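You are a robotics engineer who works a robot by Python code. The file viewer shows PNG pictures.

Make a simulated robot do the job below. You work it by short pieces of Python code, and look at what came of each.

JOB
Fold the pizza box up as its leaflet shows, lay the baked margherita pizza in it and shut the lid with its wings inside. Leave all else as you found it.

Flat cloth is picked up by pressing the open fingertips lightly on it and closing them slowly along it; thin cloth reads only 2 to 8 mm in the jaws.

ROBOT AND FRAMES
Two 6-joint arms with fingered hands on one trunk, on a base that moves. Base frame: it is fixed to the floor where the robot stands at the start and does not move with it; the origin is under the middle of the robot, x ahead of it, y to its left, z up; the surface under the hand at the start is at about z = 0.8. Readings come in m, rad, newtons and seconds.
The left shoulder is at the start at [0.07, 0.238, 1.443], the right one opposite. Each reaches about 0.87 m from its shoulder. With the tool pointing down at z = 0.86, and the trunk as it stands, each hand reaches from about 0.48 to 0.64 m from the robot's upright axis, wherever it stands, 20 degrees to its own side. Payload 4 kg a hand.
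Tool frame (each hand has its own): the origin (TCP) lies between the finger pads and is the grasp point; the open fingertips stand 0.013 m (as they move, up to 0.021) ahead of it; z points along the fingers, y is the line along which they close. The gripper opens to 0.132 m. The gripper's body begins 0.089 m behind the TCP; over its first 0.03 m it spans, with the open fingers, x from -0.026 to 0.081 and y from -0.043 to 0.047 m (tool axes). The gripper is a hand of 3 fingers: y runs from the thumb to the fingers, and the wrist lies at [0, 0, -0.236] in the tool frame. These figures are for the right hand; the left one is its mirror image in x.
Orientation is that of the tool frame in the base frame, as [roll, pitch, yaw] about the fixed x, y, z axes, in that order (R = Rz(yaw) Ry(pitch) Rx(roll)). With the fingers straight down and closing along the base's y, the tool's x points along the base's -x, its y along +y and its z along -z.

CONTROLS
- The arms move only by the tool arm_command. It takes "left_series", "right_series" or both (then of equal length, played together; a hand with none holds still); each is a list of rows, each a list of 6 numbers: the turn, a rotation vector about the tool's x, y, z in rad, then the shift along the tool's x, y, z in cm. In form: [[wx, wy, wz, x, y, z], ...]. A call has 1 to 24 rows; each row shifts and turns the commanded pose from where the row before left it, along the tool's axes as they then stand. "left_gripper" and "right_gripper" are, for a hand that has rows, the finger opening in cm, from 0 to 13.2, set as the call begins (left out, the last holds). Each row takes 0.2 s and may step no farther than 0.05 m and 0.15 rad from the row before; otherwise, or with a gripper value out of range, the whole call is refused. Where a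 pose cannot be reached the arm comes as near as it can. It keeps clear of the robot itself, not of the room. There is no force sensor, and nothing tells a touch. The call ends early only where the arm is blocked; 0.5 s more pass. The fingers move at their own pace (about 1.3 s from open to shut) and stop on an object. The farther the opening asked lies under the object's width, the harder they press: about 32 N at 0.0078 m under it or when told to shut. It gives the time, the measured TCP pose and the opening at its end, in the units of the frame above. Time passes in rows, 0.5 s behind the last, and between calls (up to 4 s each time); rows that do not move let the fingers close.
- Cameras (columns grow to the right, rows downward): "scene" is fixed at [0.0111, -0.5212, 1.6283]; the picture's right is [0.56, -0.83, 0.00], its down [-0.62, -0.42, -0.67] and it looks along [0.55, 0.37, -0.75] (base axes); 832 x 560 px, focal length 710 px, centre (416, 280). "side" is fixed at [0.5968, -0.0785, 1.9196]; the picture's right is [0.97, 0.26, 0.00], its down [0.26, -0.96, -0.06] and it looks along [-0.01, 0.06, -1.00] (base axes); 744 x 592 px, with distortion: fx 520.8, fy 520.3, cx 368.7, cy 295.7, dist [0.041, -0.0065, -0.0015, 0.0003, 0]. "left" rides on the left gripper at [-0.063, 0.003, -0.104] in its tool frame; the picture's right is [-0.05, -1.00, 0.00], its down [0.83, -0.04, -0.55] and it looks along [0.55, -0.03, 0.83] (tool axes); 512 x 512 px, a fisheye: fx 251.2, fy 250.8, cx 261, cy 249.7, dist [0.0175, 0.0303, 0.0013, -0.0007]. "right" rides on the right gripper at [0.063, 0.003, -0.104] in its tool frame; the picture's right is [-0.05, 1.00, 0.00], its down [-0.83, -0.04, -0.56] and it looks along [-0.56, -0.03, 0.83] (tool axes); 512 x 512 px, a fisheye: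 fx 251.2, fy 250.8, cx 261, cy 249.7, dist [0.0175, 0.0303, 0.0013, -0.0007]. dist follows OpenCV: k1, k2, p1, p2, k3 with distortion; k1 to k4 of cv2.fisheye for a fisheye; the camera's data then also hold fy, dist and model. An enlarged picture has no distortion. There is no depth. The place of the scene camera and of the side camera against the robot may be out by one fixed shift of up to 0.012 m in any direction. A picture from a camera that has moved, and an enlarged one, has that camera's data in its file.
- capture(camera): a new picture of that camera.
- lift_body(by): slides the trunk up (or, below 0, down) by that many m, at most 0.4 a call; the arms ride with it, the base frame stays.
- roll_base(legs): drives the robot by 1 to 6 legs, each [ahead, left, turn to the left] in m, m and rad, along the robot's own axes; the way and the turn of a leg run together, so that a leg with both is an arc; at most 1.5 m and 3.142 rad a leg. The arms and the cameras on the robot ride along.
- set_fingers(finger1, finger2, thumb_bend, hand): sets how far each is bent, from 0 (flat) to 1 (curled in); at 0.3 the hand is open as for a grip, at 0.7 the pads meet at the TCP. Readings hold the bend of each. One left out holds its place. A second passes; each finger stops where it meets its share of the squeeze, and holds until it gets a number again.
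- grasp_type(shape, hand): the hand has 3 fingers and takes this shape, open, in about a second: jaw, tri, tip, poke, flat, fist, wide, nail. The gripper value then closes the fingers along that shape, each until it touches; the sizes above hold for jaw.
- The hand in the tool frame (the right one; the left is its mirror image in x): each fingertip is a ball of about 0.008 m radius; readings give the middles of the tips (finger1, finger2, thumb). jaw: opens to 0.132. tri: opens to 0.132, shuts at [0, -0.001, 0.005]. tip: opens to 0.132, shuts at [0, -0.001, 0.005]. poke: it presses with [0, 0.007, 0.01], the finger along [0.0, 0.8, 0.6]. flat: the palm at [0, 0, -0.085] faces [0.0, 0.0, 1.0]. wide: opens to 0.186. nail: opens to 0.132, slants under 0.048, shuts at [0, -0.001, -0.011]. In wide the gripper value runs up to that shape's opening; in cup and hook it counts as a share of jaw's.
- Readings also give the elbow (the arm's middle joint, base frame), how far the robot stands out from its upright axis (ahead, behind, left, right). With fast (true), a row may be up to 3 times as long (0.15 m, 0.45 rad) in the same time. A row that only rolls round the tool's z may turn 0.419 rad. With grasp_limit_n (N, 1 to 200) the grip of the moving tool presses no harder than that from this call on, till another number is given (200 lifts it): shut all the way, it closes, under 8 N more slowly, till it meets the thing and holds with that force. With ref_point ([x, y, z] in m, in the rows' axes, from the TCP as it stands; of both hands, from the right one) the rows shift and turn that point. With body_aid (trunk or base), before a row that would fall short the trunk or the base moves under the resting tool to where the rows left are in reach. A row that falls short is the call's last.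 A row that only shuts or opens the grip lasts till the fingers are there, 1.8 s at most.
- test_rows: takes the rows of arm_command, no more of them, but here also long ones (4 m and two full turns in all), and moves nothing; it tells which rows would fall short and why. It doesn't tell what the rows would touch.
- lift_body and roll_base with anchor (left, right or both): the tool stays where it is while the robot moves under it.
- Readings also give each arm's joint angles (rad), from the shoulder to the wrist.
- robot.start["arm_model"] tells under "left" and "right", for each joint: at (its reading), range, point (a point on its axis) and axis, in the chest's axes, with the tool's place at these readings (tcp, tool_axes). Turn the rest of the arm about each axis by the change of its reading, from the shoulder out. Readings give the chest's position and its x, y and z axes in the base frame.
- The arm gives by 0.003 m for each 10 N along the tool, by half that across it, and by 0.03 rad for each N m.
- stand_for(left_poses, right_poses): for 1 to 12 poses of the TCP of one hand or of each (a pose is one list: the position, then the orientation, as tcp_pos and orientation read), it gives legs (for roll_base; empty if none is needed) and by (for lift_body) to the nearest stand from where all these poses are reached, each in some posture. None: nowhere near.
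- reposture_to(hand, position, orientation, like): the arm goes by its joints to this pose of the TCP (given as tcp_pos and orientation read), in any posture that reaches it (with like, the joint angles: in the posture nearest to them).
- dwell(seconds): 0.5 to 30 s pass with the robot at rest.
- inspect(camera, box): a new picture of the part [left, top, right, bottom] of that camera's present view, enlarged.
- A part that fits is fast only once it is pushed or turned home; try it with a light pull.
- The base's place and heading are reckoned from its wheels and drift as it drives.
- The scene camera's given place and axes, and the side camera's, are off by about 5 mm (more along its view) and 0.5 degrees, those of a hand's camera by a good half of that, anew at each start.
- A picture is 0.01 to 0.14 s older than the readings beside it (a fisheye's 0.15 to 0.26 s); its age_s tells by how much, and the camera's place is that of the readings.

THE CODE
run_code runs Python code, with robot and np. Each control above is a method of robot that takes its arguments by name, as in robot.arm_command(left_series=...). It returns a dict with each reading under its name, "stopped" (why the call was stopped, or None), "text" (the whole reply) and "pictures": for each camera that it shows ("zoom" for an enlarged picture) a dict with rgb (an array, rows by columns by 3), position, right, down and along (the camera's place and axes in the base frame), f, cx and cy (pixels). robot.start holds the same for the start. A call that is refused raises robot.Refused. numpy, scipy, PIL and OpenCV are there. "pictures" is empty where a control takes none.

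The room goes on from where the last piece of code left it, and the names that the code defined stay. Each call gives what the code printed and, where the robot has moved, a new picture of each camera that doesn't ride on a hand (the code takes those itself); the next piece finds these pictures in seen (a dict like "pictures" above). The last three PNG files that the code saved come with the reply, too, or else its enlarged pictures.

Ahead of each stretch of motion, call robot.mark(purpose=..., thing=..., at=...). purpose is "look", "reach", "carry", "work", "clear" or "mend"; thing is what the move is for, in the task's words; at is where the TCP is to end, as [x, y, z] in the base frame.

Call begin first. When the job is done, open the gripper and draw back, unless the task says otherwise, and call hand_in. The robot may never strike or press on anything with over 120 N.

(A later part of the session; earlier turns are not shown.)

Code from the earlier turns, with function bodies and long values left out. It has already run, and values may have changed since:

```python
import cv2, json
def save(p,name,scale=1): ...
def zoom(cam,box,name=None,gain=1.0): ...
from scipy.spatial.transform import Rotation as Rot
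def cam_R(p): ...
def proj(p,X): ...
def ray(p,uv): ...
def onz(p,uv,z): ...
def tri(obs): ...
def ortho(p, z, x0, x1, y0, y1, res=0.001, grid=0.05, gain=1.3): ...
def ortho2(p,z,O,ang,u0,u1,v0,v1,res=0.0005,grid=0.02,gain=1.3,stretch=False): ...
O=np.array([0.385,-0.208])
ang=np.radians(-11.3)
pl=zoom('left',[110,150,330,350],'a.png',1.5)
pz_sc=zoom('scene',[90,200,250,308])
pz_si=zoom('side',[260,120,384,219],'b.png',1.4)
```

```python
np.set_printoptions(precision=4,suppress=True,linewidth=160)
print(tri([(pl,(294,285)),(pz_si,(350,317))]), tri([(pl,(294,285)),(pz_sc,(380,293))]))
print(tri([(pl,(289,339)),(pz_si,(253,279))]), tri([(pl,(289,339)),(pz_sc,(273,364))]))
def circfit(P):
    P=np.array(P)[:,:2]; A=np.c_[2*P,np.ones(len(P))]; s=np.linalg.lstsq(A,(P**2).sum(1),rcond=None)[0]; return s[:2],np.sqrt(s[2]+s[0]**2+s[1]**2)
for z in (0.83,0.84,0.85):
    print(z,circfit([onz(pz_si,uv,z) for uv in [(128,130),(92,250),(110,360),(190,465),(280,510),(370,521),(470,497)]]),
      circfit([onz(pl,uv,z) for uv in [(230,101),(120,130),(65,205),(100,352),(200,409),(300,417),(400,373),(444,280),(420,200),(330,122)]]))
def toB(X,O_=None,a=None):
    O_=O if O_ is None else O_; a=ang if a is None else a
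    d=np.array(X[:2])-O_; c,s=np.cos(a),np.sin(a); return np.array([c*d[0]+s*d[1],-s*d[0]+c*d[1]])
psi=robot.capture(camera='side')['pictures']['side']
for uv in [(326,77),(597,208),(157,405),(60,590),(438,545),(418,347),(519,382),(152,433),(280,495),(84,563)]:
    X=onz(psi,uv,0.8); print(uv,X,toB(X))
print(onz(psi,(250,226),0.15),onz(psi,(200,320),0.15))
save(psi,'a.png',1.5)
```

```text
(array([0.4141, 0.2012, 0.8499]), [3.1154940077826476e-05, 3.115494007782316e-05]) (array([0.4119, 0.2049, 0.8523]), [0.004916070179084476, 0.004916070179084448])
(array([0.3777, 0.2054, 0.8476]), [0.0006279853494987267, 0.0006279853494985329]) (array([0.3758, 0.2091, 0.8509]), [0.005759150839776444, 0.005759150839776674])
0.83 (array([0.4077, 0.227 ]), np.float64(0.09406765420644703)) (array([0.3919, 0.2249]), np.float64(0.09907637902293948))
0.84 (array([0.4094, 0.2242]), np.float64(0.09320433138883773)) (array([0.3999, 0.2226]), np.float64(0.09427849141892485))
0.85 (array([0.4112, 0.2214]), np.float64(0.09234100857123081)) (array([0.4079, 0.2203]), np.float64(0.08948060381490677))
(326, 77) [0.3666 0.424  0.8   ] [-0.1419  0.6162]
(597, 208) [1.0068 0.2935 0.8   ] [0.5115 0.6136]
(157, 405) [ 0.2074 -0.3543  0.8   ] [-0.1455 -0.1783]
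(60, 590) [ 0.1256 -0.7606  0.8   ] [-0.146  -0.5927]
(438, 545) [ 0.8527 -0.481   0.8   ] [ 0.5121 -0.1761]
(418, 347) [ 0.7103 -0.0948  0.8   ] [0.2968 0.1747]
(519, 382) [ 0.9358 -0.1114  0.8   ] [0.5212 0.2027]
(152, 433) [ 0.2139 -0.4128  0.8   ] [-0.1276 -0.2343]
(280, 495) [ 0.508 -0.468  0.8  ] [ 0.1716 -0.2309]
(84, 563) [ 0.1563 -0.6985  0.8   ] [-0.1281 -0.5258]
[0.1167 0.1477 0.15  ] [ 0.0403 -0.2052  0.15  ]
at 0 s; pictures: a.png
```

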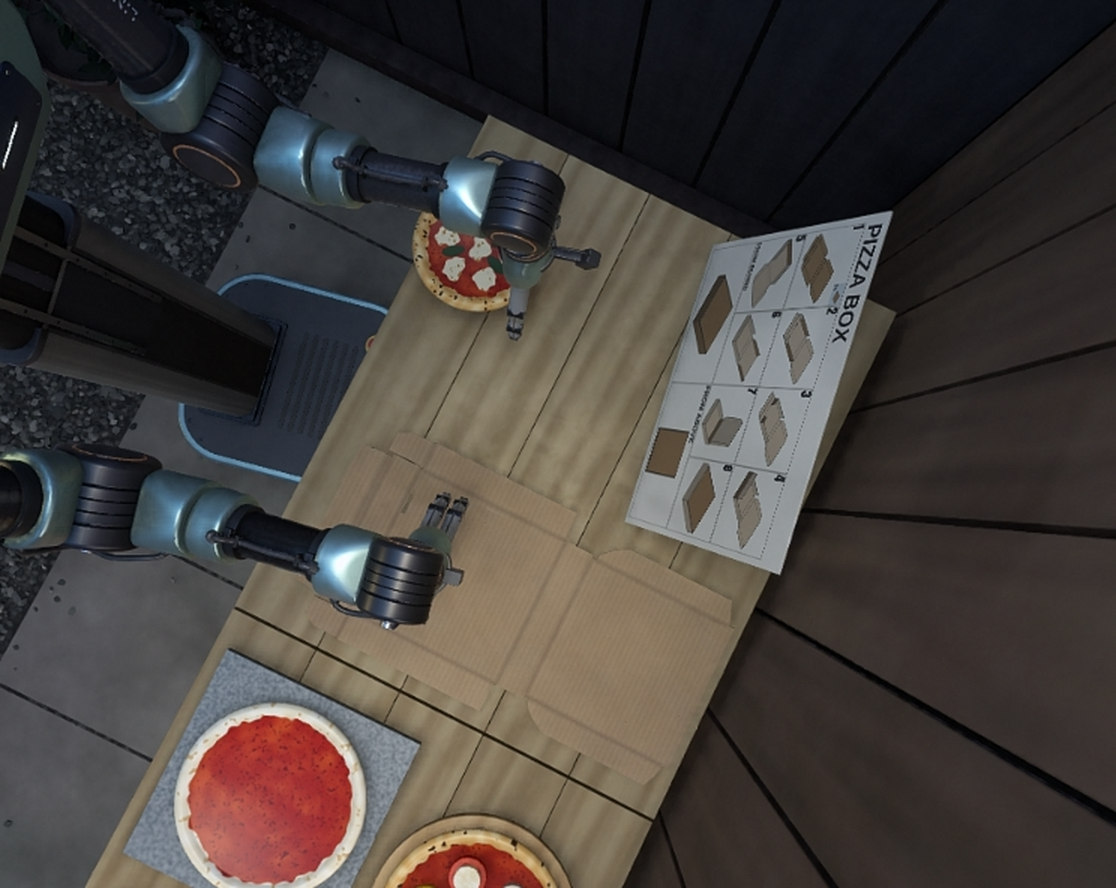

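```python
from scipy.optimize import least_squares
AM=robot.start['arm_model']
IDX=[0,1,3,4,5,6]
def fk(hand,q,full=False):
    m=AM[hand]; R=np.eye(3); t=np.zeros(3); pts=[]
    for i in range(7):
        a=np.array(m['axis'][i]); p=np.array(m['point'][i])
        pts.append(R@p+t)
        if np.linalg.norm(a)<0.5: continue
        Ri=Rot.from_rotvec(a/np.linalg.norm(a)*(q[i]-m['at'][i])).as_matrix()
        t=R@(p-Ri@p)+t; R=R@Ri
    P=R@np.array(m['tcp'])+t; Rt=R@np.array(m['tool_axes']).T
    return (P,Rt,pts) if full else (P,Rt)
def ik(hand,P,R,q0=None):
    m=AM[hand]; q0=np.array(m['at'] if q0 is None else q0,float)
    lo=np.array(m['range'])[IDX,0]; hi=np.array(m['range'])[IDX,1]
    def f(x):
        q=np.zeros(7); q[IDX]=x; p,r=fk(hand,q)
        return np.r_[(p-P),0.2*Rot.from_matrix(r@R.T).as_rotvec()]
    s=least_squares(f,np.clip(q0[IDX],lo+1e-4,hi-1e-4),bounds=(lo,hi),xtol=1e-6,ftol=1e-8,max_nfev=40)
    q=np.zeros(7); q[IDX]=s.x
    return q,np.linalg.norm(s.fun),np.min(np.minimum(s.x-lo,hi-s.x))
def Rtool(ydir_deg,tilt=0,tiltdir=0):
    """fingers down; tool y (thumb->fingers) at azimuth ydir; then wrist leaned by tilt deg toward azimuth tiltdir"""
    a=np.radians(ydir_deg); y=np.array([np.cos(a),np.sin(a),0]); z=np.array([0,0,-1.]); R=np.c_[np.cross(y,z),y,z]
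    d=np.radians(tiltdir); ax=np.array([-np.sin(d),np.cos(d),0])
    return Rot.from_rotvec(ax*np.radians(tilt)).as_matrix()@R
for zc in (1.49,1.44,1.36,1.28):
  for (nm,hand,y,R) in [('R down y90','right',0.0,Rtool(90)),('R down y0','right',0.0,Rtool(0)),('R scoop side','right',-0.14,Rtool(-90,25,-90)),('R scoop front','right',-0.03,Rtool(180,25,180))]:
    out=[]
    for x in np.arange(0.3,0.85,0.05):
        q,e,mg=ik(hand,np.array([x,y,0.81-zc]),R)
        if e>0.002:
            for j7 in (-2.5,0,1.5,2.8):
                q0=np.array(AM[hand]['at']); q0[6]=j7
                q,e,mg=ik(hand,np.array([x,y,0.81-zc]),R,q0)
                if e<0.002: break
        out.append('%.2f:%s'%(x,'--' if e>0.002 else '%.2f/%.1f'%(mg,q[6])))
    print(zc,nm,' '.join(out))
```

```text
1.49 R down y90 0.30:-- 0.35:-- 0.40:-- 0.45:0.01/-1.1 0.50:-- 0.55:-- 0.60:-- 0.65:-- 0.70:-- 0.75:-- 0.80:--
1.49 R down y0 0.30:-- 0.35:-- 0.40:-- 0.45:0.01/0.4 0.50:-- 0.55:-- 0.60:-- 0.65:-- 0.70:-- 0.75:-- 0.80:--
1.49 R scoop side 0.30:0.19/-1.7 0.35:0.19/-1.7 0.40:0.19/-1.7 0.45:0.41/1.4 0.50:0.00/-2.0 0.55:-- 0.60:-- 0.65:-- 0.70:-- 0.75:-- 0.80:--
1.49 R scoop front 0.30:-- 0.35:-- 0.40:-- 0.45:-- 0.50:0.02/-2.7 0.55:0.07/-2.4 0.60:-- 0.65:-- 0.70:-- 0.75:-- 0.80:--
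1.44 R down y90 0.30:-- 0.35:-- 0.40:-- 0.45:-- 0.50:0.00/-1.2 0.55:-- 0.60:-- 0.65:-- 0.70:-- 0.75:-- 0.80:--
1.44 R down y0 0.30:-- 0.35:-- 0.40:-- 0.45:-- 0.50:0.00/0.4 0.55:-- 0.60:-- 0.65:-- 0.70:-- 0.75:-- 0.80:--
1.44 R scoop side 0.30:0.41/1.5 0.35:0.17/-1.7 0.40:0.17/-1.7 0.45:0.17/-1.7 0.50:0.41/1.4 0.55:0.05/-1.9 0.60:-- 0.65:-- 0.70:-- 0.75:-- 0.80:--
1.44 R scoop front 0.30:-- 0.35:-- 0.40:-- 0.45:-- 0.50:-- 0.55:0.01/-2.8 0.60:0.06/-2.6 0.65:-- 0.70:-- 0.75:-- 0.80:--
1.36 R down y90 0.30:-- 0.35:-- 0.40:-- 0.45:-- 0.50:-- 0.55:-- 0.60:-- 0.65:-- 0.70:-- 0.75:-- 0.80:--
1.36 R down y0 0.30:-- 0.35:-- 0.40:-- 0.45:-- 0.50:-- 0.55:-- 0.60:-- 0.65:-- 0.70:-- 0.75:-- 0.80:--
1.36 R scoop side 0.30:0.41/1.6 0.35:0.40/1.6 0.40:0.39/1.6 0.45:0.41/1.6 0.50:0.41/1.6 0.55:0.41/1.5 0.60:0.41/1.4 0.65:-- 0.70:-- 0.75:-- 0.80:--
1.36 R scoop front 0.30:-- 0.35:-- 0.40:-- 0.45:-- 0.50:-- 0.55:-- 0.60:-- 0.65:0.05/-2.8 0.70:-- 0.75:-- 0.80:--
1.28 R down y90 0.30:-- 0.35:-- 0.40:-- 0.45:-- 0.50:-- 0.55:-- 0.60:0.00/-1.2 0.65:-- 0.70:-- 0.75:-- 0.80:--
1.28 R down y0 0.30:-- 0.35:-- 0.40:-- 0.45:-- 0.50:-- 0.55:-- 0.60:0.00/0.3 0.65:-- 0.70:-- 0.75:-- 0.80:--
1.28 R scoop side 0.30:0.19/1.7 0.35:0.17/1.7 0.40:0.17/1.7 0.45:0.19/1.7 0.50:0.23/1.7 0.55:0.30/1.6 0.60:0.40/1.6 0.65:0.01/-1.7 0.70:-- 0.75:-- 0.80:--
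1.28 R scoop front 0.30:-- 0.35:-- 0.40:-- 0.45:-- 0.50:-- 0.55:-- 0.60:-- 0.65:-- 0.70:0.05/-2.8 0.75:-- 0.80:--
at 0 s; pictures: none, as the robot has not moved
```

```python
for hand in ('left','right'):
    P,R,pts=fk(hand,np.zeros(7),True); print(hand,P,R,np.array(pts),sep='\n')
    for i in IDX:
        q=np.zeros(7); q[i]=0.01; P2,R2=fk(hand,q); print(i,Rot.from_matrix(R2@R.T).as_rotvec()*100)
```

```text
left
[ 0.0686  0.2377 -0.8718]
[[-0.      1.      0.0024]
 [ 1.      0.     -0.0002]
 [-0.0002  0.0024 -1.    ]]
[[ 0.0667  0.168   0.0006]
 [ 0.0667  0.2378  0.0006]
 [ 0.0668  0.2378 -0.0956]
 [ 0.0973  0.2377 -0.3199]
 [ 0.0676  0.2377 -0.4209]
 [ 0.0681  0.2377 -0.6355]
 [ 0.0683  0.2377 -0.6905]]
0 [-0.     -1.      0.0001]
1 [ 1.     -0.      0.0024]
3 [ 0.     -1.      0.0002]
4 [-0.0023  0.0003  1.    ]
5 [ 0.0001 -1.      0.0002]
6 [-0.0024  0.0002  1.    ]
right
[ 0.0688 -0.2376 -0.8717]
[[-0.0001  1.      0.0024]
 [ 1.      0.0001 -0.0001]
 [-0.0001  0.0024 -1.    ]]
[[ 0.0667 -0.1678  0.0006]
 [ 0.0667 -0.2376  0.0006]
 [ 0.0669 -0.2375 -0.0955]
 [ 0.0974 -0.2376 -0.3199]
 [ 0.0677 -0.2375 -0.4208]
 [ 0.0682 -0.2376 -0.6354]
 [ 0.0683 -0.2376 -0.6904]]
0 [-0.     -1.      0.0001]
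1 [-1.      0.     -0.0023]
3 [ 0.0001 -1.      0.0001]
4 [ 0.0024 -0.0001 -1.    ]
5 [ 0.     -1.      0.0001]
6 [ 0.0024 -0.0001 -1.    ]
at 0 s; pictures: none, as the robot has not moved
```

```python
def Rx(a): c,s=np.cos(a),np.sin(a); return np.array([[1,0,0],[0,c,-s],[0,s,c]])
def Ry(a): c,s=np.cos(a),np.sin(a); return np.array([[c,0,s],[0,1,0],[-s,0,c]])
def Rz(a): c,s=np.cos(a),np.sin(a); return np.array([[c,-s,0],[s,c,0],[0,0,1]])
E_=np.array([0.0305,0,-0.3205]); F_=np.array([-0.0292,0,-0.3156]); R0_=np.array([[0,1,0],[1,0,0],[0,0,-1.]])
LO=np.array(AM['left']['range'])[:,0]; HI=np.array(AM['left']['range'])[:,1]
def aik(hand,P,R,flip=False):
    sg=1 if hand=='left' else -1
    w=P-0.2363*R[:,2]-np.array([0.0667,sg*0.2377,0.0006])
    le,lf=np.linalg.norm(E_),np.linalg.norm(F_)
    c=(w@w-le**2-lf**2)/(2*le*lf)
    if abs(c)>1: return None,-(np.linalg.norm(w)-le-lf)*10-0.1,'far'
    q4=np.arccos(c)+np.arctan2(0.0305,0.3205)+np.arctan2(0.0292,0.3156)
    w0=E_+Ry(-q4)@F_
    s=w[1]/(-w0[2])
    if abs(s)>1: return None,-1,'side'
    a2=np.arcsin(s); w1=Rx(a2)@w0
    q1=np.arctan2(w[0],-w[2])-np.arctan2(w1[0],-w1[2])
    Ra=Ry(-q1)@Rx(a2)@Ry(-q4)
    M=Ra.T@R@R0_.T   # = Rz(a) Ry(-q6) Rz(b)
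    t=np.arccos(np.clip(M[2,2],-1,1))
    if not flip: a=np.arctan2(M[1,2],M[0,2]); b=np.arctan2(M[2,1],-M[2,0]); q6=-t
    else: a=np.arctan2(-M[1,2],-M[0,2]); b=np.arctan2(-M[2,1],M[2,0]); q6=t
    q=np.array([q1,sg*a2,0,q4,sg*a,q6,sg*b])
    mg=np.minimum(q-LO,HI-q); mg[2]=9
    return q,mg.min(),'j%d'%(mg.argmin()+1)
for h in ('left','right'):
    print(aik(h,np.array(AM[h]['tcp']),np.array(AM[h]['tool_axes']).T),AM[h]['at'])
def wmap(hand,R,zc,z=0.815):
    print('   y:',' '.join('%5.2f'%y for y in np.arange(0.15,-0.41,-0.05)))
    for x in np.arange(0.75,0.24,-0.05):
        o=[]
        for y in np.arange(0.15,-0.41,-0.05):
            q,m,wh=aik(hand,np.array([x,y,z-zc]),R); o.append('%5.2f'%m if m>0 else '%5s'%wh)
        print('%.2f '%x,' '.join(o))
for zc in (1.44,1.34):
  for nm,R in [('down',Rtool(90)),('tilt out 25',Rtool(90,25,-90)),('tilt back-out 35',Rtool(90,35,-135))]:
    print(zc,nm); wmap('right',R,zc)
```

```text
(array([ 0.2478, -0.1688,  0.    ,  1.5025, -0.1662, -1.7476,  1.5826]), np.float64(0.23263956551584292), 'j2') [0.24784, -0.16842, 0.0, 1.50238, -0.16598, -1.74987, 1.58266]
(array([ 0.1877, -0.1023,  0.    ,  1.5918, -0.1028, -1.7757, -1.573 ]), np.float64(0.23144463839954343), 'j6') [0.18762, -0.10158, 0.0, 1.59174, -0.1021, -1.77797, -1.57289]
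1.44 down
   y:  0.15  0.10  0.05 -0.00 -0.05 -0.10 -0.15 -0.20 -0.25 -0.30 -0.35 -0.40
0.75    far   far   far   far   far   far   far   far   far   far   far   far
0.70    far   far   far   far   far   far   far   far   far   far   far   far
0.65    far   far   far   far   far   far   far   far   far   far   far   far
0.60    far   far   far   far   far   far   far   far   far   far   far   far
0.55    far   far   far   far   far  0.18  0.25  0.34  0.42  0.51  0.47   far
0.50    far   far   far    j2  0.06  0.14  0.23  0.33  0.43  0.52  0.62  0.70
0.45    far   far    j2    j2  0.01  0.10  0.21  0.32  0.43  0.54  0.63  0.67
0.40    far    j2    j2    j2    j2  0.06  0.18  0.30  0.43  0.56  0.61  0.65
0.35     j2    j2    j2    j2    j2  0.01  0.14  0.29  0.44  0.58  0.62  0.67
0.30     j2    j2    j2    j2    j2    j2  0.11  0.27  0.44  0.61  0.66  0.72
0.25     j2    j2    j2    j2    j2    j2  0.07  0.26  0.45  0.64  0.66  0.65
1.44 tilt out 25
   y:  0.15  0.10  0.05 -0.00 -0.05 -0.10 -0.15 -0.20 -0.25 -0.30 -0.35 -0.40
0.75    far   far   far   far   far   far   far   far   far   far   far   far
0.70    far   far   far   far   far   far   far   far   far   far   far   far
0.65    far   far   far   far   far   far   far   far   far   far   far   far
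0.60    far   far   far   far   far   far   far   far   far   far   far   far
0.55    far   far   far   far   far  0.34  0.38  0.27   far   far   far   far
0.50    far   far  0.08  0.16  0.24  0.33  0.42  0.52  0.60  0.65  0.40   far
0.45     j2    j2  0.04  0.12  0.22  0.32  0.43  0.53  0.63  0.64  0.65  0.63
0.40     j2    j2    j2  0.08  0.19  0.31  0.43  0.55  0.62  0.64  0.65  0.66
0.35     j2    j2    j2  0.04  0.16  0.30  0.44  0.57  0.65  0.67  0.69  0.70
0.30     j2    j2    j2    j2  0.13  0.28  0.44  0.59  0.69  0.73  0.76  0.77
0.25     j2    j2    j2    j2  0.10  0.27  0.44  0.61  0.69  0.69  0.70  0.72
1.44 tilt back-out 35
   y:  0.15  0.10  0.05 -0.00 -0.05 -0.10 -0.15 -0.20 -0.25 -0.30 -0.35 -0.40
0.75    far   far   far   far   far   far   far   far   far   far   far   far
0.70    far   far   far   far   far   far   far   far   far   far   far   far
0.65    far   far   far   far   far   far   far   far   far   far   far   far
0.60    far   far   far  0.17  0.24  0.33  0.42  0.50  0.58  0.38   far   far
0.55    far    j2  0.06  0.13  0.22  0.32  0.42  0.52  0.61  0.70  0.68  0.37
0.50     j2    j2  0.01  0.10  0.20  0.31  0.42  0.53  0.64  0.73  0.82  0.72
0.45     j2    j2    j2  0.06  0.17  0.30  0.42  0.55  0.67  0.78  0.87  0.78
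0.40     j2    j2    j2  0.02  0.15  0.28  0.42  0.57  0.70  0.82  0.92  0.81
0.35     j2    j2    j2    j2  0.12  0.27  0.43  0.58  0.73  0.74  0.75  0.78
0.30     j2    j2    j2    j2  0.10  0.26  0.43  0.59  0.59  0.59  0.60  0.62
0.25     j2    j2    j2    j2  0.08  0.25  0.43  0.45  0.45  0.44  0.45  0.46
1.34 down
   y:  0.15  0.10  0.05 -0.00 -0.05 -0.10 -0.15 -0.20 -0.25 -0.30 -0.35 -0.40
0.75    far   far   far   far   far   far   far   far   far   far   far   far
0.70    far   far   far   far   far   far   far   far   far   far   far   far
0.65    far   far   far   far   far   far   far   far   far   far   far   far
0.60    far   far   far   far  0.09  0.17  0.25  0.33  0.42  0.51  0.57  0.52
0.55    far   far    j2    j2  0.04  0.12  0.22  0.32  0.39  0.40  0.43  0.47
0.50    far    j2    j2    j2    j2  0.07  0.19  0.31  0.31  0.32  0.35  0.40
0.45     j2    j2    j2    j2    j2  0.01  0.14  0.27  0.26  0.28  0.32  0.38
0.40     j2    j2    j2    j2    j2    j2  0.09  0.25  0.24  0.27  0.32  0.40
0.35     j2    j2    j2    j2    j2    j2  0.03  0.24  0.25  0.29  0.37  0.47
0.30     j2    j2    j2    j2    j2    j2    j2  0.20  0.28  0.33  0.45  0.56
0.25     j2  side  side    j2    j2    j2    j2  0.17  0.32  0.34  0.38  0.45
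1.34 tilt out 25
   y:  0.15  0.10  0.05 -0.00 -0.05 -0.10 -0.15 -0.20 -0.25 -0.30 -0.35 -0.40
0.75    far   far   far   far   far   far   far   far   far   far   far   far
0.70    far   far   far   far   far   far   far   far   far   far   far   far
0.65    far   far   far   far   far   far   far   far   far   far   far   far
0.60    far   far   far  0.18  0.25  0.34  0.42  0.51  0.53  0.22   far   far
0.55    far    j2  0.05  0.14  0.23  0.32  0.43  0.44  0.45  0.46  0.48  0.45
0.50     j2    j2    j2  0.09  0.20  0.31  0.38  0.38  0.39  0.41  0.42  0.44
0.45     j2    j2    j2  0.03  0.16  0.29  0.34  0.36  0.38  0.41  0.43  0.45
0.40     j2    j2    j2    j2  0.11  0.27  0.33  0.36  0.40  0.45  0.50  0.52
0.35     j2    j2    j2    j2  0.06  0.25  0.34  0.39  0.46  0.54  0.61  0.64
0.30     j2    j2    j2    j2    j2  0.22  0.37  0.45  0.56  0.63  0.71  0.69
0.25     j2    j2    j2    j2    j2  0.19  0.39  0.41  0.45  0.52  0.47  0.41
1.34 tilt back-out 35
   y:  0.15  0.10  0.05 -0.00 -0.05 -0.10 -0.15 -0.20 -0.25 -0.30 -0.35 -0.40
0.75    far   far   far   far   far   far   far   far   far   far   far   far
0.70    far   far   far   far  0.23  0.33  0.41  0.39   far   far   far   far
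0.65    far  0.01  0.07  0.14  0.23  0.32  0.42  0.51  0.60  0.69  0.56   far
0.60     j2    j2  0.01  0.10  0.20  0.31  0.42  0.53  0.64  0.73  0.82  0.79
0.55     j2    j2    j2  0.05  0.16  0.29  0.42  0.55  0.68  0.79  0.87  0.87
0.50     j2    j2    j2    j2  0.12  0.27  0.43  0.58  0.73  0.86  0.92  0.93
0.45     j2    j2    j2    j2  0.07  0.25  0.43  0.61  0.76  0.82  0.91  0.97
0.40     j2    j2    j2    j2  0.02  0.22  0.44  0.59  0.63  0.69  0.76  0.76
0.35     j2    j2    j2    j2    j2  0.19  0.44  0.48  0.52  0.58  0.55  0.52
0.30     j2    j2    j2    j2    j2  0.17  0.38  0.40  0.44  0.39  0.32  0.26
0.25   side    j2    j2    j2    j2  0.14  0.32  0.31  0.26  0.19  0.09    j1
at 0 s; pictures: none, as the robot has not moved
```

```python
from scipy.spatial.transform import Slerp
last={k:v for k,v in robot.start.items()}
def meas(h,r=None):
    r=r or last
    return np.array(r[h+'_tcp_pos'],float),Rot.from_euler('xyz',r[h+'_orientation']).as_matrix()
def upd(r):
    global last
    last=r
    if r.get('stopped'): print('STOPPED:',r['stopped'])
    return r
def B2W(p,O_=None,a=None):
    O_=O if O_ is None else O_; a=ang if a is None else a
    return Rz(a)@np.array(p,float)+np.array([O_[0],O_[1],0])
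def W2B(p,O_=None,a=None):
    O_=O if O_ is None else O_; a=ang if a is None else a
    return Rz(-a)@(np.array(p,float)-np.array([O_[0],O_[1],0]))
O_T=O.copy(); ang_T=ang
tgt=B2W([-0.48,0,0]); cur=np.array(last['robot x, y, heading']); th=ang-cur[2]
d=Rz(-cur[2]-th/2)@np.r_[tgt[:2]-cur[:2],0]/np.sinc(th/2/np.pi)
print(tgt,d,th)
robot.mark(purpose='reach',thing='pizza box blank',at=list(B2W([0.0,-0.2,0.87])))
r=upd(robot.roll_base(legs=[[float(d[0]),float(d[1]),float(th)]]))
r=upd(robot.lift_body(by=-0.06))
print(r['text'])
```

```text
[-0.0857 -0.1139  0.    ] [-0.0721 -0.1247  0.    ] -0.19822220547535926
clock: 3.3
left_tcp_pos: [0.4369, -0.0369, 0.8747]
left_orientation: [-3.141, -0.001, 2.942]
left_finger_gap: 0.1317
left_shape: jaw
left_bend: [0.3, 0.3, 0.3]
left_fingertips: [[-0.0112, 0.074, 0.0047], [0.0118, 0.074, 0.0047], [-0.0002, -0.0751, 0.004]]
left_joint angles: [0.246, -0.169, 0.0, 1.506, -0.166, -1.752, 1.581]
left_elbow: [0.1262, 0.0349, 1.0845]
right_tcp_pos: [0.3458, -0.4033, 0.8741]
right_orientation: [3.14, 0.0, 2.943]
right_finger_gap: 0.1318
right_shape: jaw
right_bend: [0.3, 0.3, 0.3]
right_fingertips: [[0.0129, 0.0732, 0.0052], [-0.012, 0.0743, 0.0047], [-0.0002, -0.075, 0.0041]]
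right_joint angles: [0.188, -0.101, 0.0, 1.593, -0.101, -1.78, -1.573]
right_elbow: [0.034, -0.3442, 1.075]
trunk travel left (down, up): [-0.828, 0.112]
robot x, y, heading: [-0.0824, -0.1101, -0.199]
stands out: [0.581, 0.261, 0.301, 0.298]
chest position: [-0.079, -0.112, 1.383]
chest axes: [[0.9803, -0.1976, -0.0023], [0.1976, 0.9803, 0.0001], [0.0022, -0.0005, 1.0]]
at 3 s; pictures: scene, side
```

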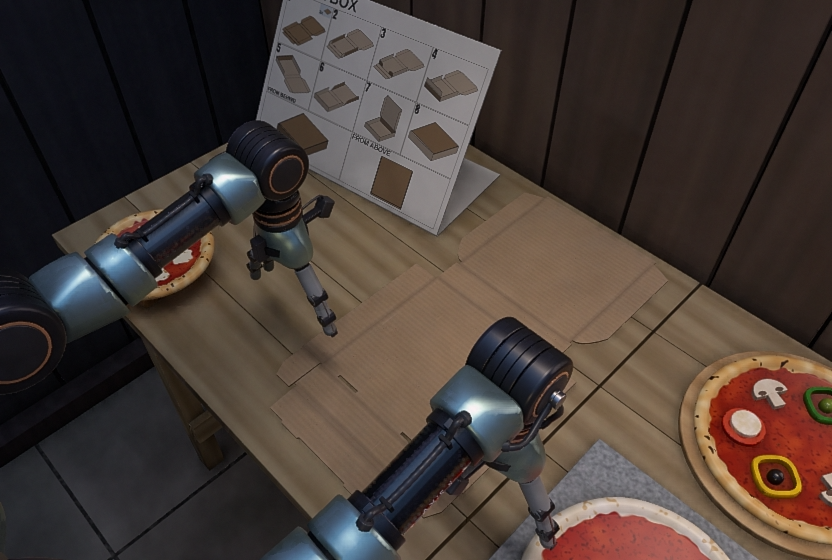

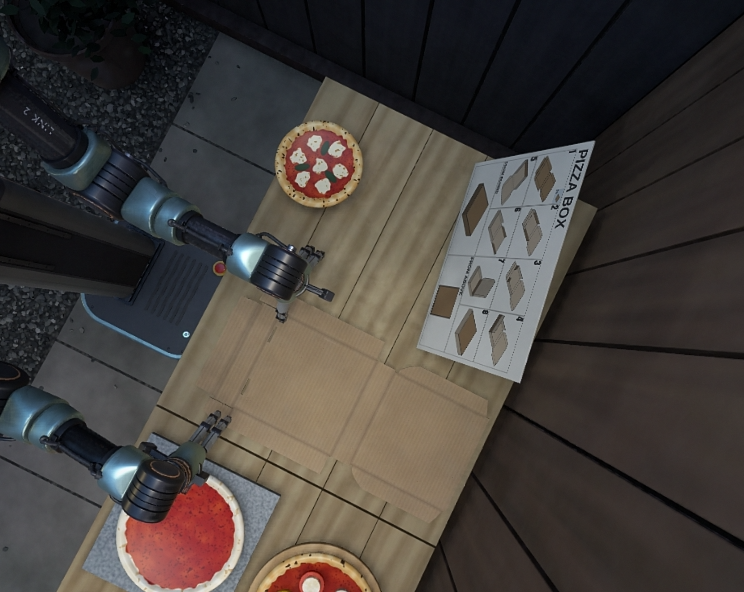

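```python
robot.mark(purpose='reach',thing='left side wall of the box',at=list(B2W([0.07,0.14,0.82])))
r=upd(robot.grasp_type(shape='nail',hand='left'))
r=upd(robot.grasp_type(shape='nail',hand='right'))
print(r['text'])
pl=robot.capture(camera='left')['pictures']['left']; pr=robot.capture(camera='right')['pictures']['right']
ps=zoom('side',[190,270,510,530])
a=[ortho2(p,0.802,O,ang,-0.12,0.30,-0.19,0.19,res=0.0006,stretch=2.5) for p in (pl,pr)]
save(np.hstack(a),'a.png'); save(ortho2(ps,0.802,O,ang,-0.12,0.30,-0.19,0.19,res=0.0005,stretch=2.5),'b.png')
save(np.hstack([pl['rgb'],pr['rgb']]),'c.png',1.4)
```

```text
clock: 5.1
left_tcp_pos: [0.437, -0.0368, 0.8742]
left_orientation: [-3.141, -0.001, 2.942]
left_finger_gap: 0.1317
left_shape: nail
left_bend: [0.3, 0.3, 0.3]
left_fingertips: [[-0.0112, 0.074, 0.0047], [0.0118, 0.074, 0.0047], [-0.0002, -0.0751, 0.004]]
left_joint angles: [0.248, -0.169, 0.0, 1.504, -0.166, -1.752, 1.583]
left_elbow: [0.1271, 0.0313, 1.082]
right_tcp_pos: [0.344, -0.4021, 0.8733]
right_orientation: [3.14, 0.0, 2.943]
right_finger_gap: 0.1318
right_shape: nail
right_bend: [0.3, 0.3, 0.3]
right_fingertips: [[0.0129, 0.0732, 0.0052], [-0.012, 0.0743, 0.0047], [-0.0002, -0.075, 0.0041]]
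right_joint angles: [0.19, -0.101, 0.0, 1.59, -0.103, -1.778, -1.573]
right_elbow: [0.0312, -0.3431, 1.0733]
trunk travel left (down, up): [-0.828, 0.112]
robot x, y, heading: [-0.0824, -0.1101, -0.199]
stands out: [0.581, 0.261, 0.301, 0.298]
chest position: [-0.079, -0.1121, 1.383]
chest axes: [[0.9803, -0.1976, -0.0023], [0.1976, 0.9803, 0.0001], [0.0023, -0.0005, 1.0]]
at 5 s; pictures: scene, side, a.png, b.png, c.png
```

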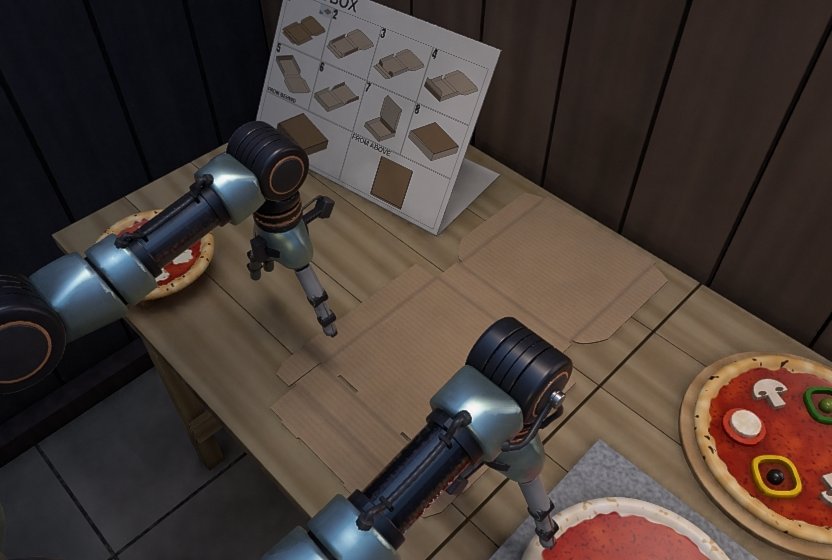

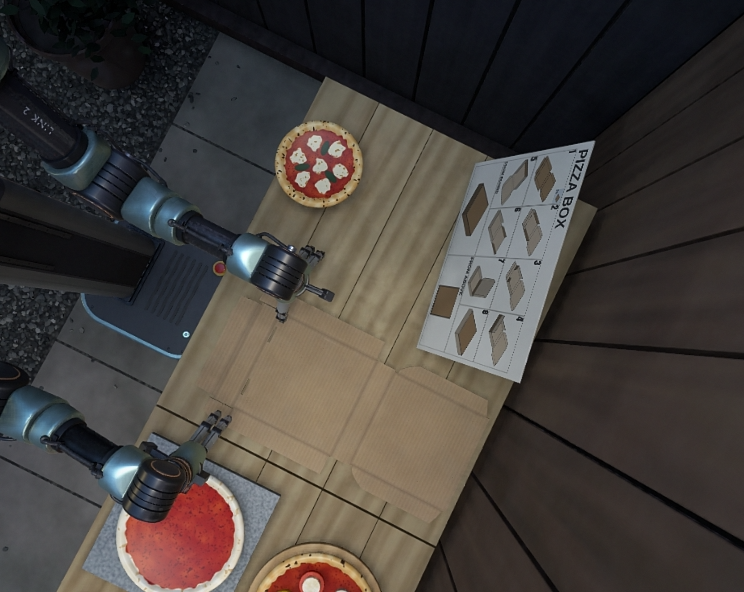

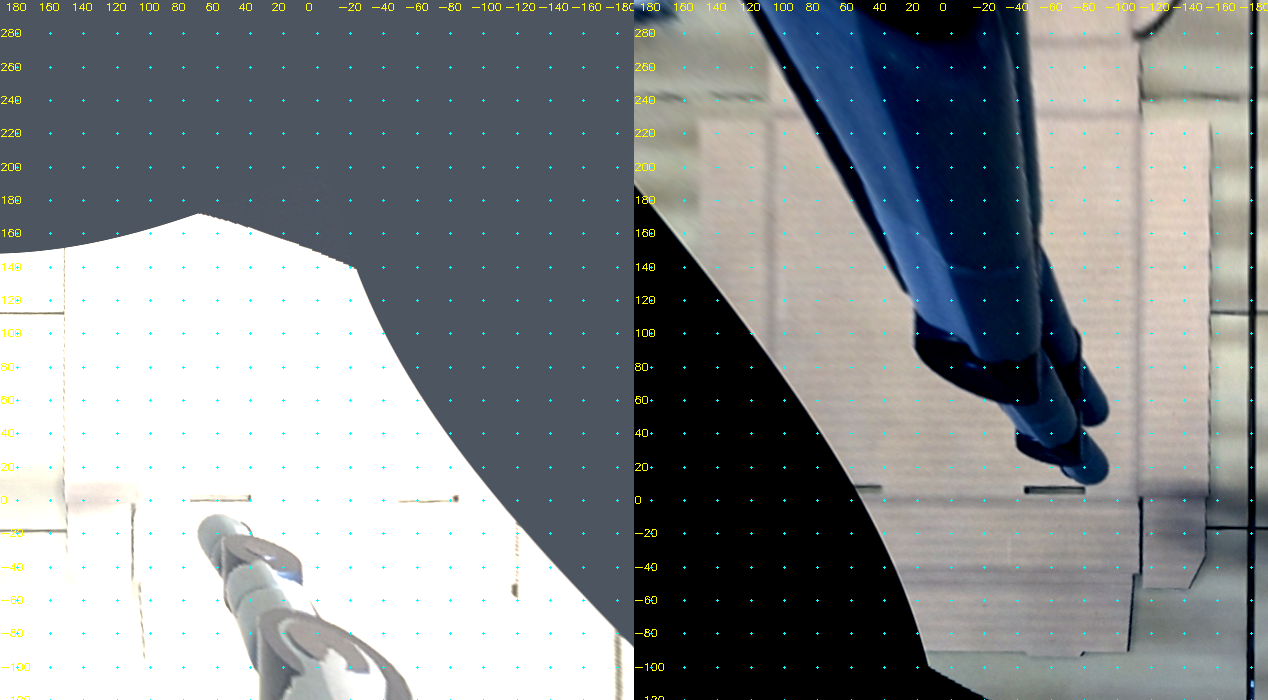

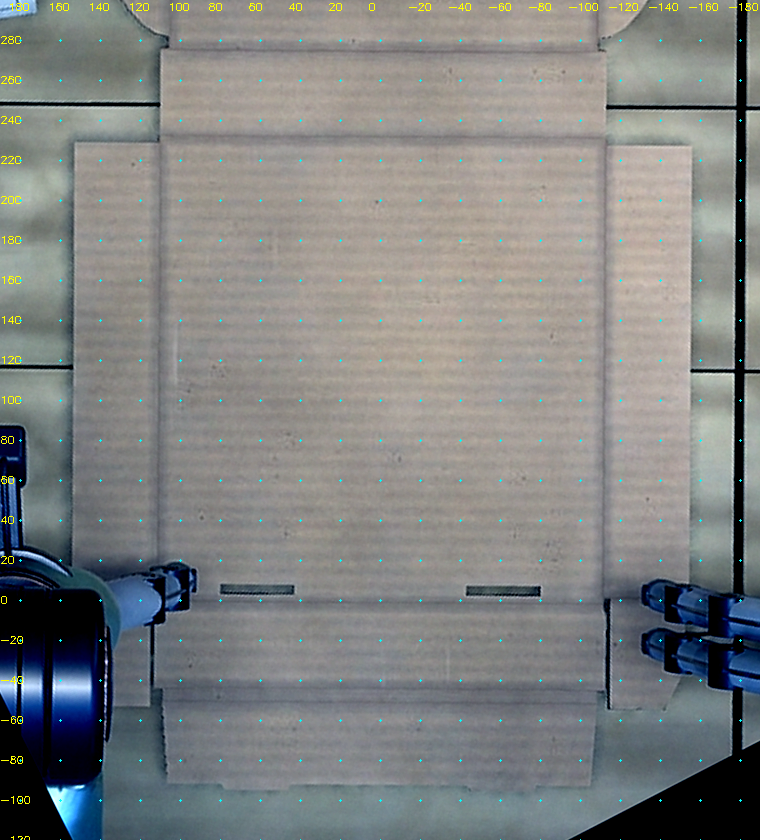

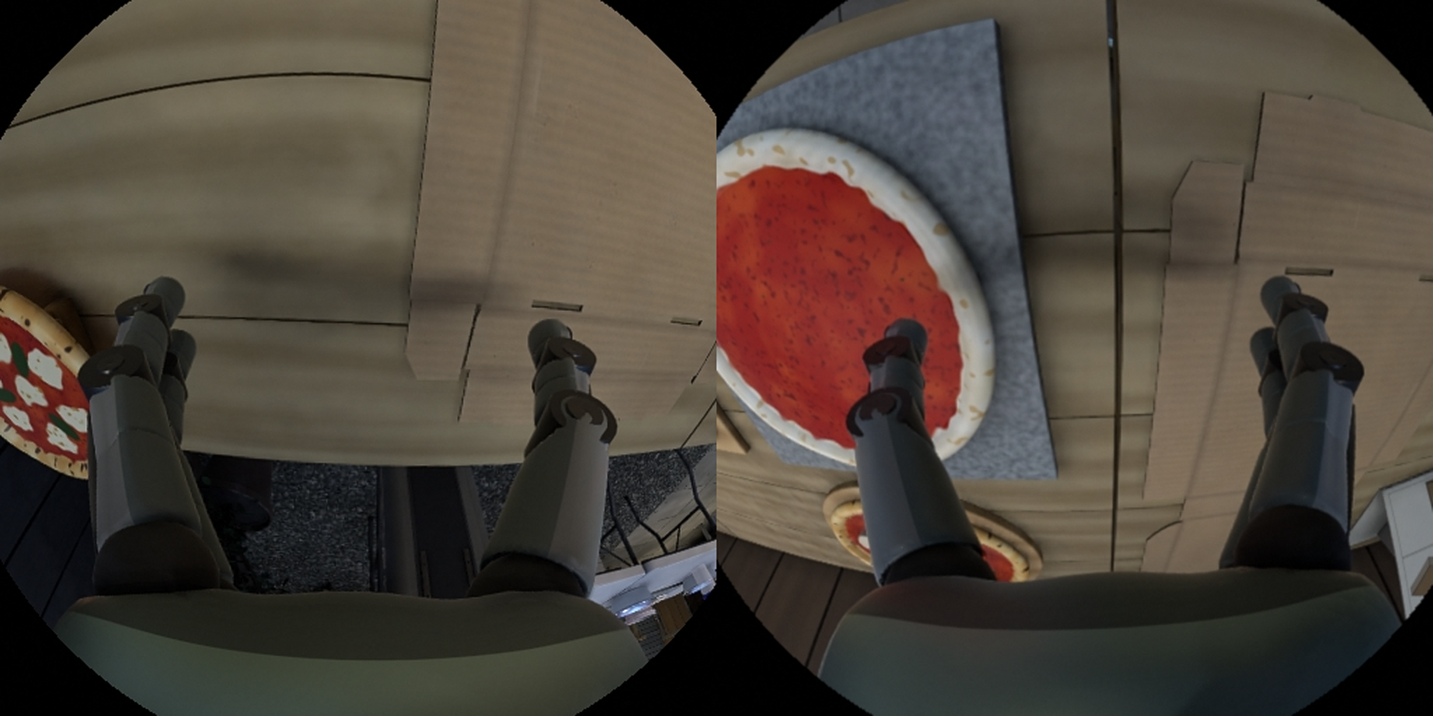

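```python
O=B2W([-0.001,-0.0025,0],O_T,ang_T)[:2]
CMD={h:meas(h) for h in ('left','right')}
def chest():
    return np.array(last['chest position']),np.array(last['chest axes']).T
def chestR():
    hd=last['robot x, y, heading'][2]; return np.array(last['chest position']),Rz(hd)
def reach(h,P,R,flip=False):
    c,Rc=chestR(); return aik(h,Rc.T@(P-c),Rc.T@R,flip)
def RB(ydir,tilt=0,tiltdir=0): return Rz(ang)@Rtool(ydir,tilt,tiltdir)
def pose(pb,R,off=(0,0,0)):
    """pose with the tool point off at box point pb"""
    return (B2W(pb)-R@np.array(off,float),R)
def interp(a,b,t):
    return (a[0]+(b[0]-a[0])*t, a[1]@Rot.from_rotvec(Rot.from_matrix(a[1].T@b[1]).as_rotvec()*t).as_matrix())
def nsteps(a,b,ds,da): return max(1,int(np.ceil(max(np.linalg.norm(b[0]-a[0])/ds,Rot.from_matrix(a[1].T@b[1]).magnitude()/da)-1e-6)))
def path(h,wps,ds=0.03,da=0.13,start=None):
    out=[]; a=start or CMD[h]
    for w in wps:
        d=w[2] if len(w)>2 else ds
        n=nsteps(a,w,d,da); out+=[interp(a,w,(i+1)/n) for i in range(n)]; a=(w[0],w[1])
    return out
def resample(h,seq,n):
    s=[CMD[h]]+list(seq); out=[]
    for i in range(n):
        t=(i+1)/n*(len(s)-1); k=min(int(t),len(s)-2); out.append(interp(s[k],s[k+1],t-k))
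    return out
def rows(a,seq):
    out=[]
    for b in seq:
        out.append([float(x) for x in np.r_[Rot.from_matrix(a[1].T@b[1]).as_rotvec(),100*a[1].T@(b[0]-a[0])]]); a=b
    return out
def check(h,seq,verbose=True):
    ms=[reach(h,*p[:2]) for p in seq]; i=int(np.argmin([m[1] for m in ms]))
    if verbose: print(h,'rows',len(seq),'min margin %.2f'%ms[i][1],ms[i][2],'at',i,'q_end',None if ms[-1][0] is None else ms[-1][0].round(2))
    return ms[i][1]
def err(h):
    P,R=meas(h); return Rz(-ang)@(P-CMD[h][0])*1000, np.degrees(Rz(-ang)@Rot.from_matrix(R@CMD[h][1].T).as_rotvec())
def go(left=None,right=None,lg=None,rg=None,sync=True,**kw):
    seqs={h:s for h,s in (('left',left),('right',right)) if s}
    n=max(len(s) for s in seqs.values())
    for h in seqs:
        if len(seqs[h])<n: seqs[h]=resample(h,seqs[h],n) if sync else list(seqs[h])+[seqs[h][-1]]*(n-len(seqs[h]))
        assert check(h,seqs[h])>0.0, 'out of reach'
    for i in range(0,n,24):
        a=dict(kw)
        for h,g in (('left',lg),('right',rg)):
            if h in seqs:
                a[h+'_series']=rows(CMD[h],seqs[h][i:i+24])
                if g is not None and i==0: a[h+'_gripper']=g
        r=upd(robot.arm_command(**a))
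        for h in seqs: CMD[h]=seqs[h][i:i+24][-1][:2]
        if r.get('stopped'): print(r['text']); break
    for h in ('left','right'):
        e=err(h); print(h,'at',W2B(meas(h)[0]),'err mm',e[0].round(1),'deg',e[1].round(1),'gap',r[h+'_finger_gap'])
    return r
def tips(h):
    P,R=meas(h); return np.array([W2B(P+R@np.array(t)) for t in last[h+'_fingertips']])
RL=RB(90,25,90); RR=RB(90,28,-90)
L=path('left',[pose([0.07,0.148,0.845],RL)]); Rr=path('right',[pose([0.10,0.0,0.845],RR)])
check('left',L);check('right',Rr)
print(robot.test_rows(left_series=rows(CMD['left'],resample('left',L,len(Rr))),right_series=rows(CMD['right'],Rr))['text'])
```

```text
left rows 4 min margin 0.29 j2 at 0 q_end [ 0.43  0.01  0.    1.08  0.45 -1.52  1.54]
right rows 8 min margin 0.19 j2 at 7 q_end [ 0.63 -0.21  0.    0.72  0.32 -1.31 -1.53]
every row is in reach
left fingertips at the last pose, as now bent (base frame): [[0.505, -0.017, 0.809], [0.481, -0.013, 0.809], [0.467, -0.147, 0.873]]
right fingertips at the last pose, as now bent (base frame): [[0.483, -0.163, 0.876], [0.506, -0.167, 0.876], [0.468, -0.295, 0.807]]
at 5 s; pictures: scene, side
```

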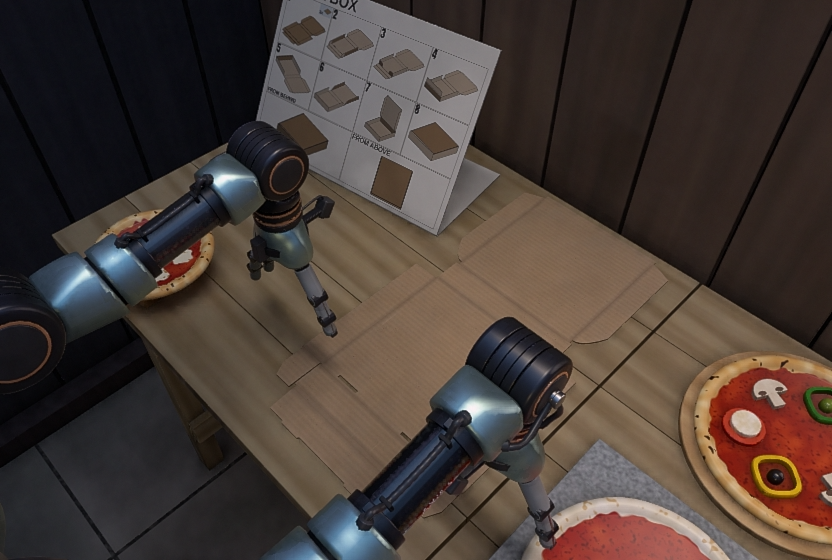

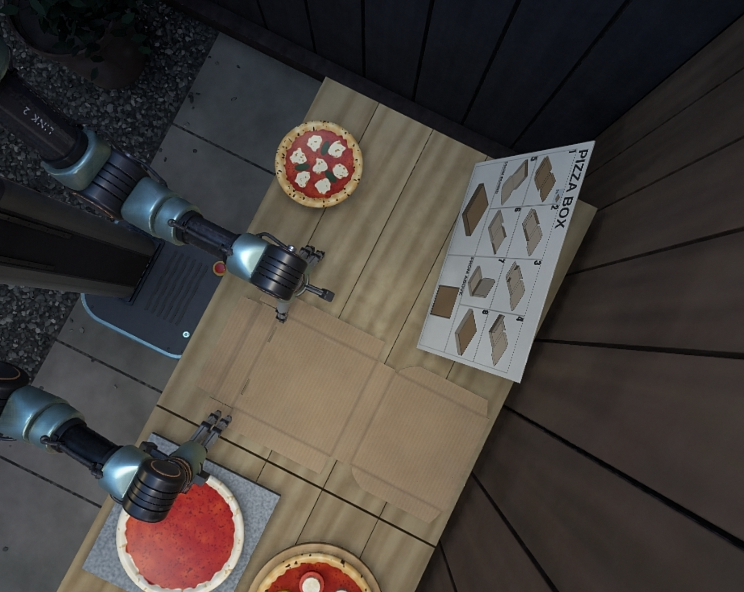

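```python
robot.mark(purpose='reach',thing='left side wall of the box',at=list(L[-1][0]))
r=go(L,Rr,lg=4.4,rg=4.4)
print(r['text'])
print(tips('left'),tips('right'))
def zat(cam,pb,w,name=None,gain=1.5):
    p=robot.capture(camera=cam)['pictures'][cam]; H,W=p['rgb'].shape[:2]
    c=proj(p,B2W(pb)); h=w*H/W
    x0=int(np.clip(c[0]-w/2,0,W-w)); y0=int(np.clip(c[1]-h/2,0,H-h))
    return zoom(cam,[x0,y0,int(x0+w),int(y0+h)],name,gain)
zl=zat('left',[0.07,0.15,0.85],170,'a.png',2); zr=zat('right',[0.1,0,0.85],170,'b.png',2); zs=zat('scene',[0.07,0.15,0.84],140,'c.png')
```

```text
left rows 8 min margin 0.26 j2 at 0 q_end [ 0.43  0.01  0.    1.08  0.45 -1.52  1.54]
right rows 8 min margin 0.19 j2 at 7 q_end [ 0.63 -0.21  0.    0.72  0.32 -1.31 -1.53]
left at [0.0687 0.147  0.8449] err mm [-1.3 -1.  -0.1] deg [-0.  -0.1  0.3] gap 0.0427
right at [ 0.1014 -0.0021  0.8454] err mm [ 1.4 -2.1  0.4] deg [-0.1  0.3  0.3] gap 0.0416
clock: 7.8
left_tcp_pos: [0.4797, -0.0796, 0.8449]
left_orientation: [-2.705, 0.002, 2.949]
left_finger_gap: 0.0427
left_shape: nail
left_bend: [0.61, 0.61, 0.42]
left_fingertips: [[-0.0117, 0.0296, -0.0104], [0.0118, 0.0303, -0.0113], [-0.0002, -0.0315, -0.0116]]
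left_joint angles: [0.414, 0.009, 0.0, 1.124, 0.445, -1.534, 1.555]
left_elbow: [0.1899, 0.08, 1.1004]
right_tcp_pos: [0.4826, -0.2322, 0.8454]
right_orientation: [2.655, -0.006, 2.949]
right_finger_gap: 0.0416
right_shape: nail
right_bend: [0.61, 0.61, 0.42]
right_fingertips: [[0.0118, 0.0295, -0.011], [-0.0118, 0.0289, -0.0116], [-0.0004, -0.0309, -0.0111]]
right_joint angles: [0.618, -0.211, 0.0, 0.752, 0.321, -1.335, -1.525]
right_elbow: [0.1556, -0.3345, 1.1458]
left joints allow a turn about the tool's z of: [4.538, -1.396]
right joints allow a turn about the tool's z of: [4.538, -1.396]
trunk travel left (down, up): [-0.828, 0.112]
robot x, y, heading: [-0.0824, -0.1101, -0.199]
stands out: [0.631, 0.261, 0.294, 0.302]
chest position: [-0.0785, -0.1119, 1.3816]
chest axes: [[0.9803, -0.1976, -0.0029], [0.1976, 0.9803, -0.0003], [0.0029, -0.0003, 1.0]]
[[0.0803 0.1782 0.8418]
 [0.0568 0.1791 0.8423]
 [0.069  0.1233 0.8687]] [[ 0.0897  0.0188  0.869 ]
 [ 0.1133  0.0181  0.8691]
 [ 0.102  -0.0346  0.8408]]
at 8 s; pictures: scene, side, a.png, b.png, c.png
```

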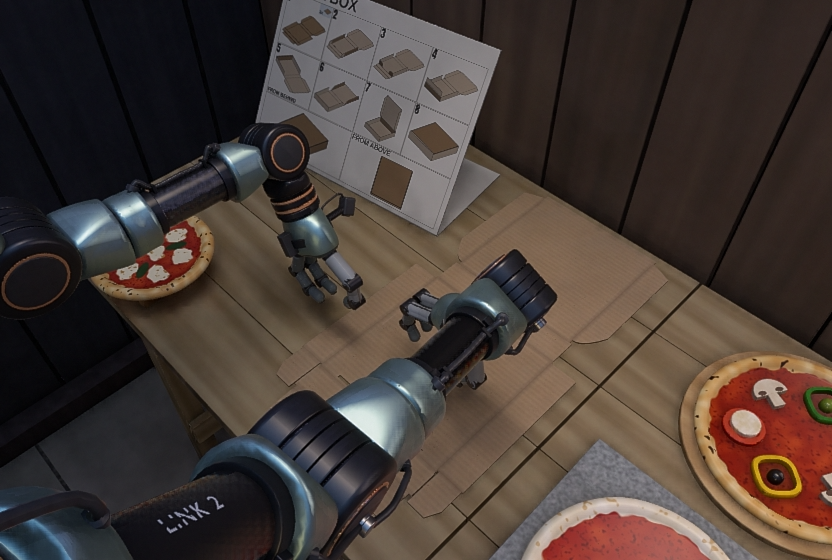

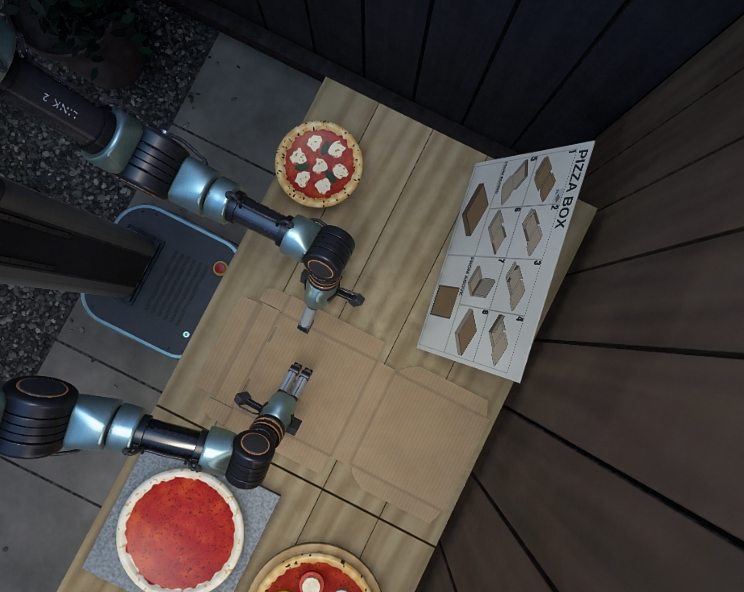

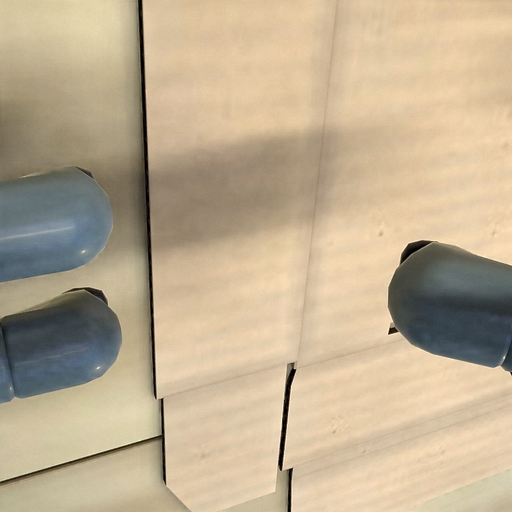

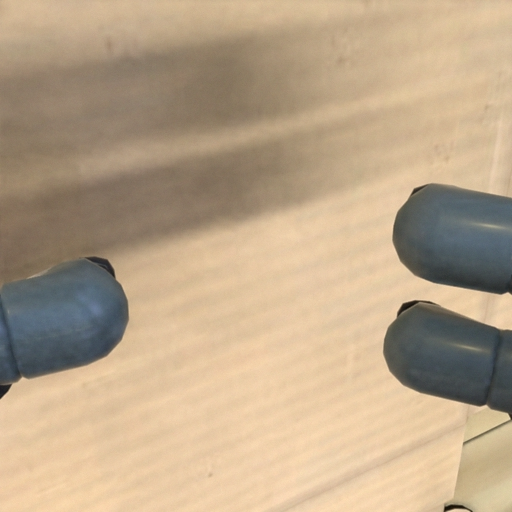

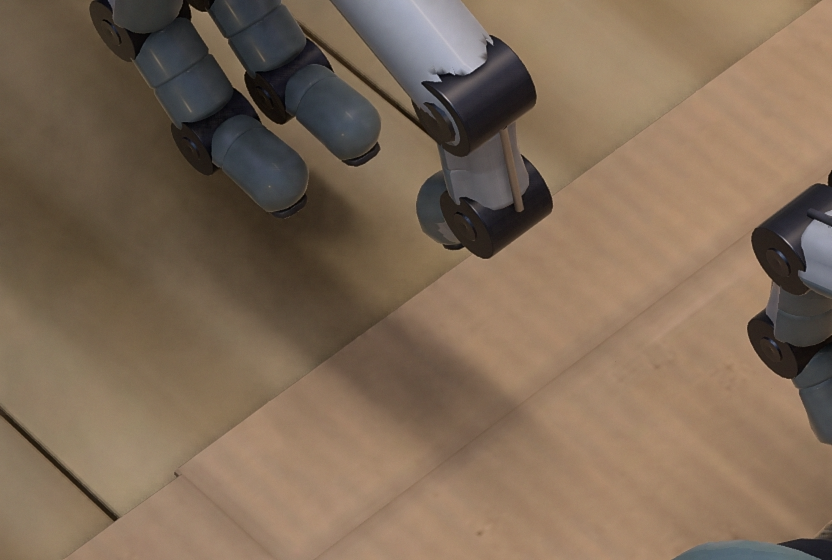

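```python
def planeview(p,P0,ex,ey,x0,x1,y0,y1,res=0.0002,grid=0.01,gain=2.0):
    xs=np.arange(x0,x1,res); ys=np.arange(y0,y1,res)
    Y,X=np.meshgrid(ys,xs,indexing='ij'); P=P0+X[...,None]*ex+Y[...,None]*ey
    uv=proj(p,P).astype(np.float32); im=cv2.remap(p['rgb'],uv[...,0]-0.5,uv[...,1]-0.5,cv2.INTER_CUBIC)
    im=np.clip(im*gain,0,255).astype(np.uint8)
    for gy in np.arange(np.ceil(y0/grid)*grid,y1,grid):
        r=int(round((gy-y0)/res)); cv2.putText(im,'%d'%round(gy*1000),(0,r+3),0,0.35,(255,255,0),1)
        for gx in np.arange(np.ceil(x0/grid)*grid,x1,grid): cv2.circle(im,(int(round((gx-x0)/res)),r),1,(0,255,255),-1)
    for gx in np.arange(np.ceil(x0/grid)*grid,x1,grid): cv2.putText(im,'%d'%round(gx*1000),(int(round((gx-x0)/res))-10,10),0,0.35,(255,255,0),1)
    return im
P,R=meas('left'); zl=zoom('left',[100,150,420,470],'a.png',2.5)
save(planeview(zl,P+R[:,0]*-0.0117,R[:,1],R[:,2],-0.08,0.08,-0.09,0.02,gain=2.5),'b.png')
save(planeview(zl,P+R[:,0]*-0.022,R[:,1],R[:,2],-0.08,0.08,-0.09,0.02,gain=2.5),'c.png')
```

```text
at 8 s; pictures: a.png, b.png, c.png
```

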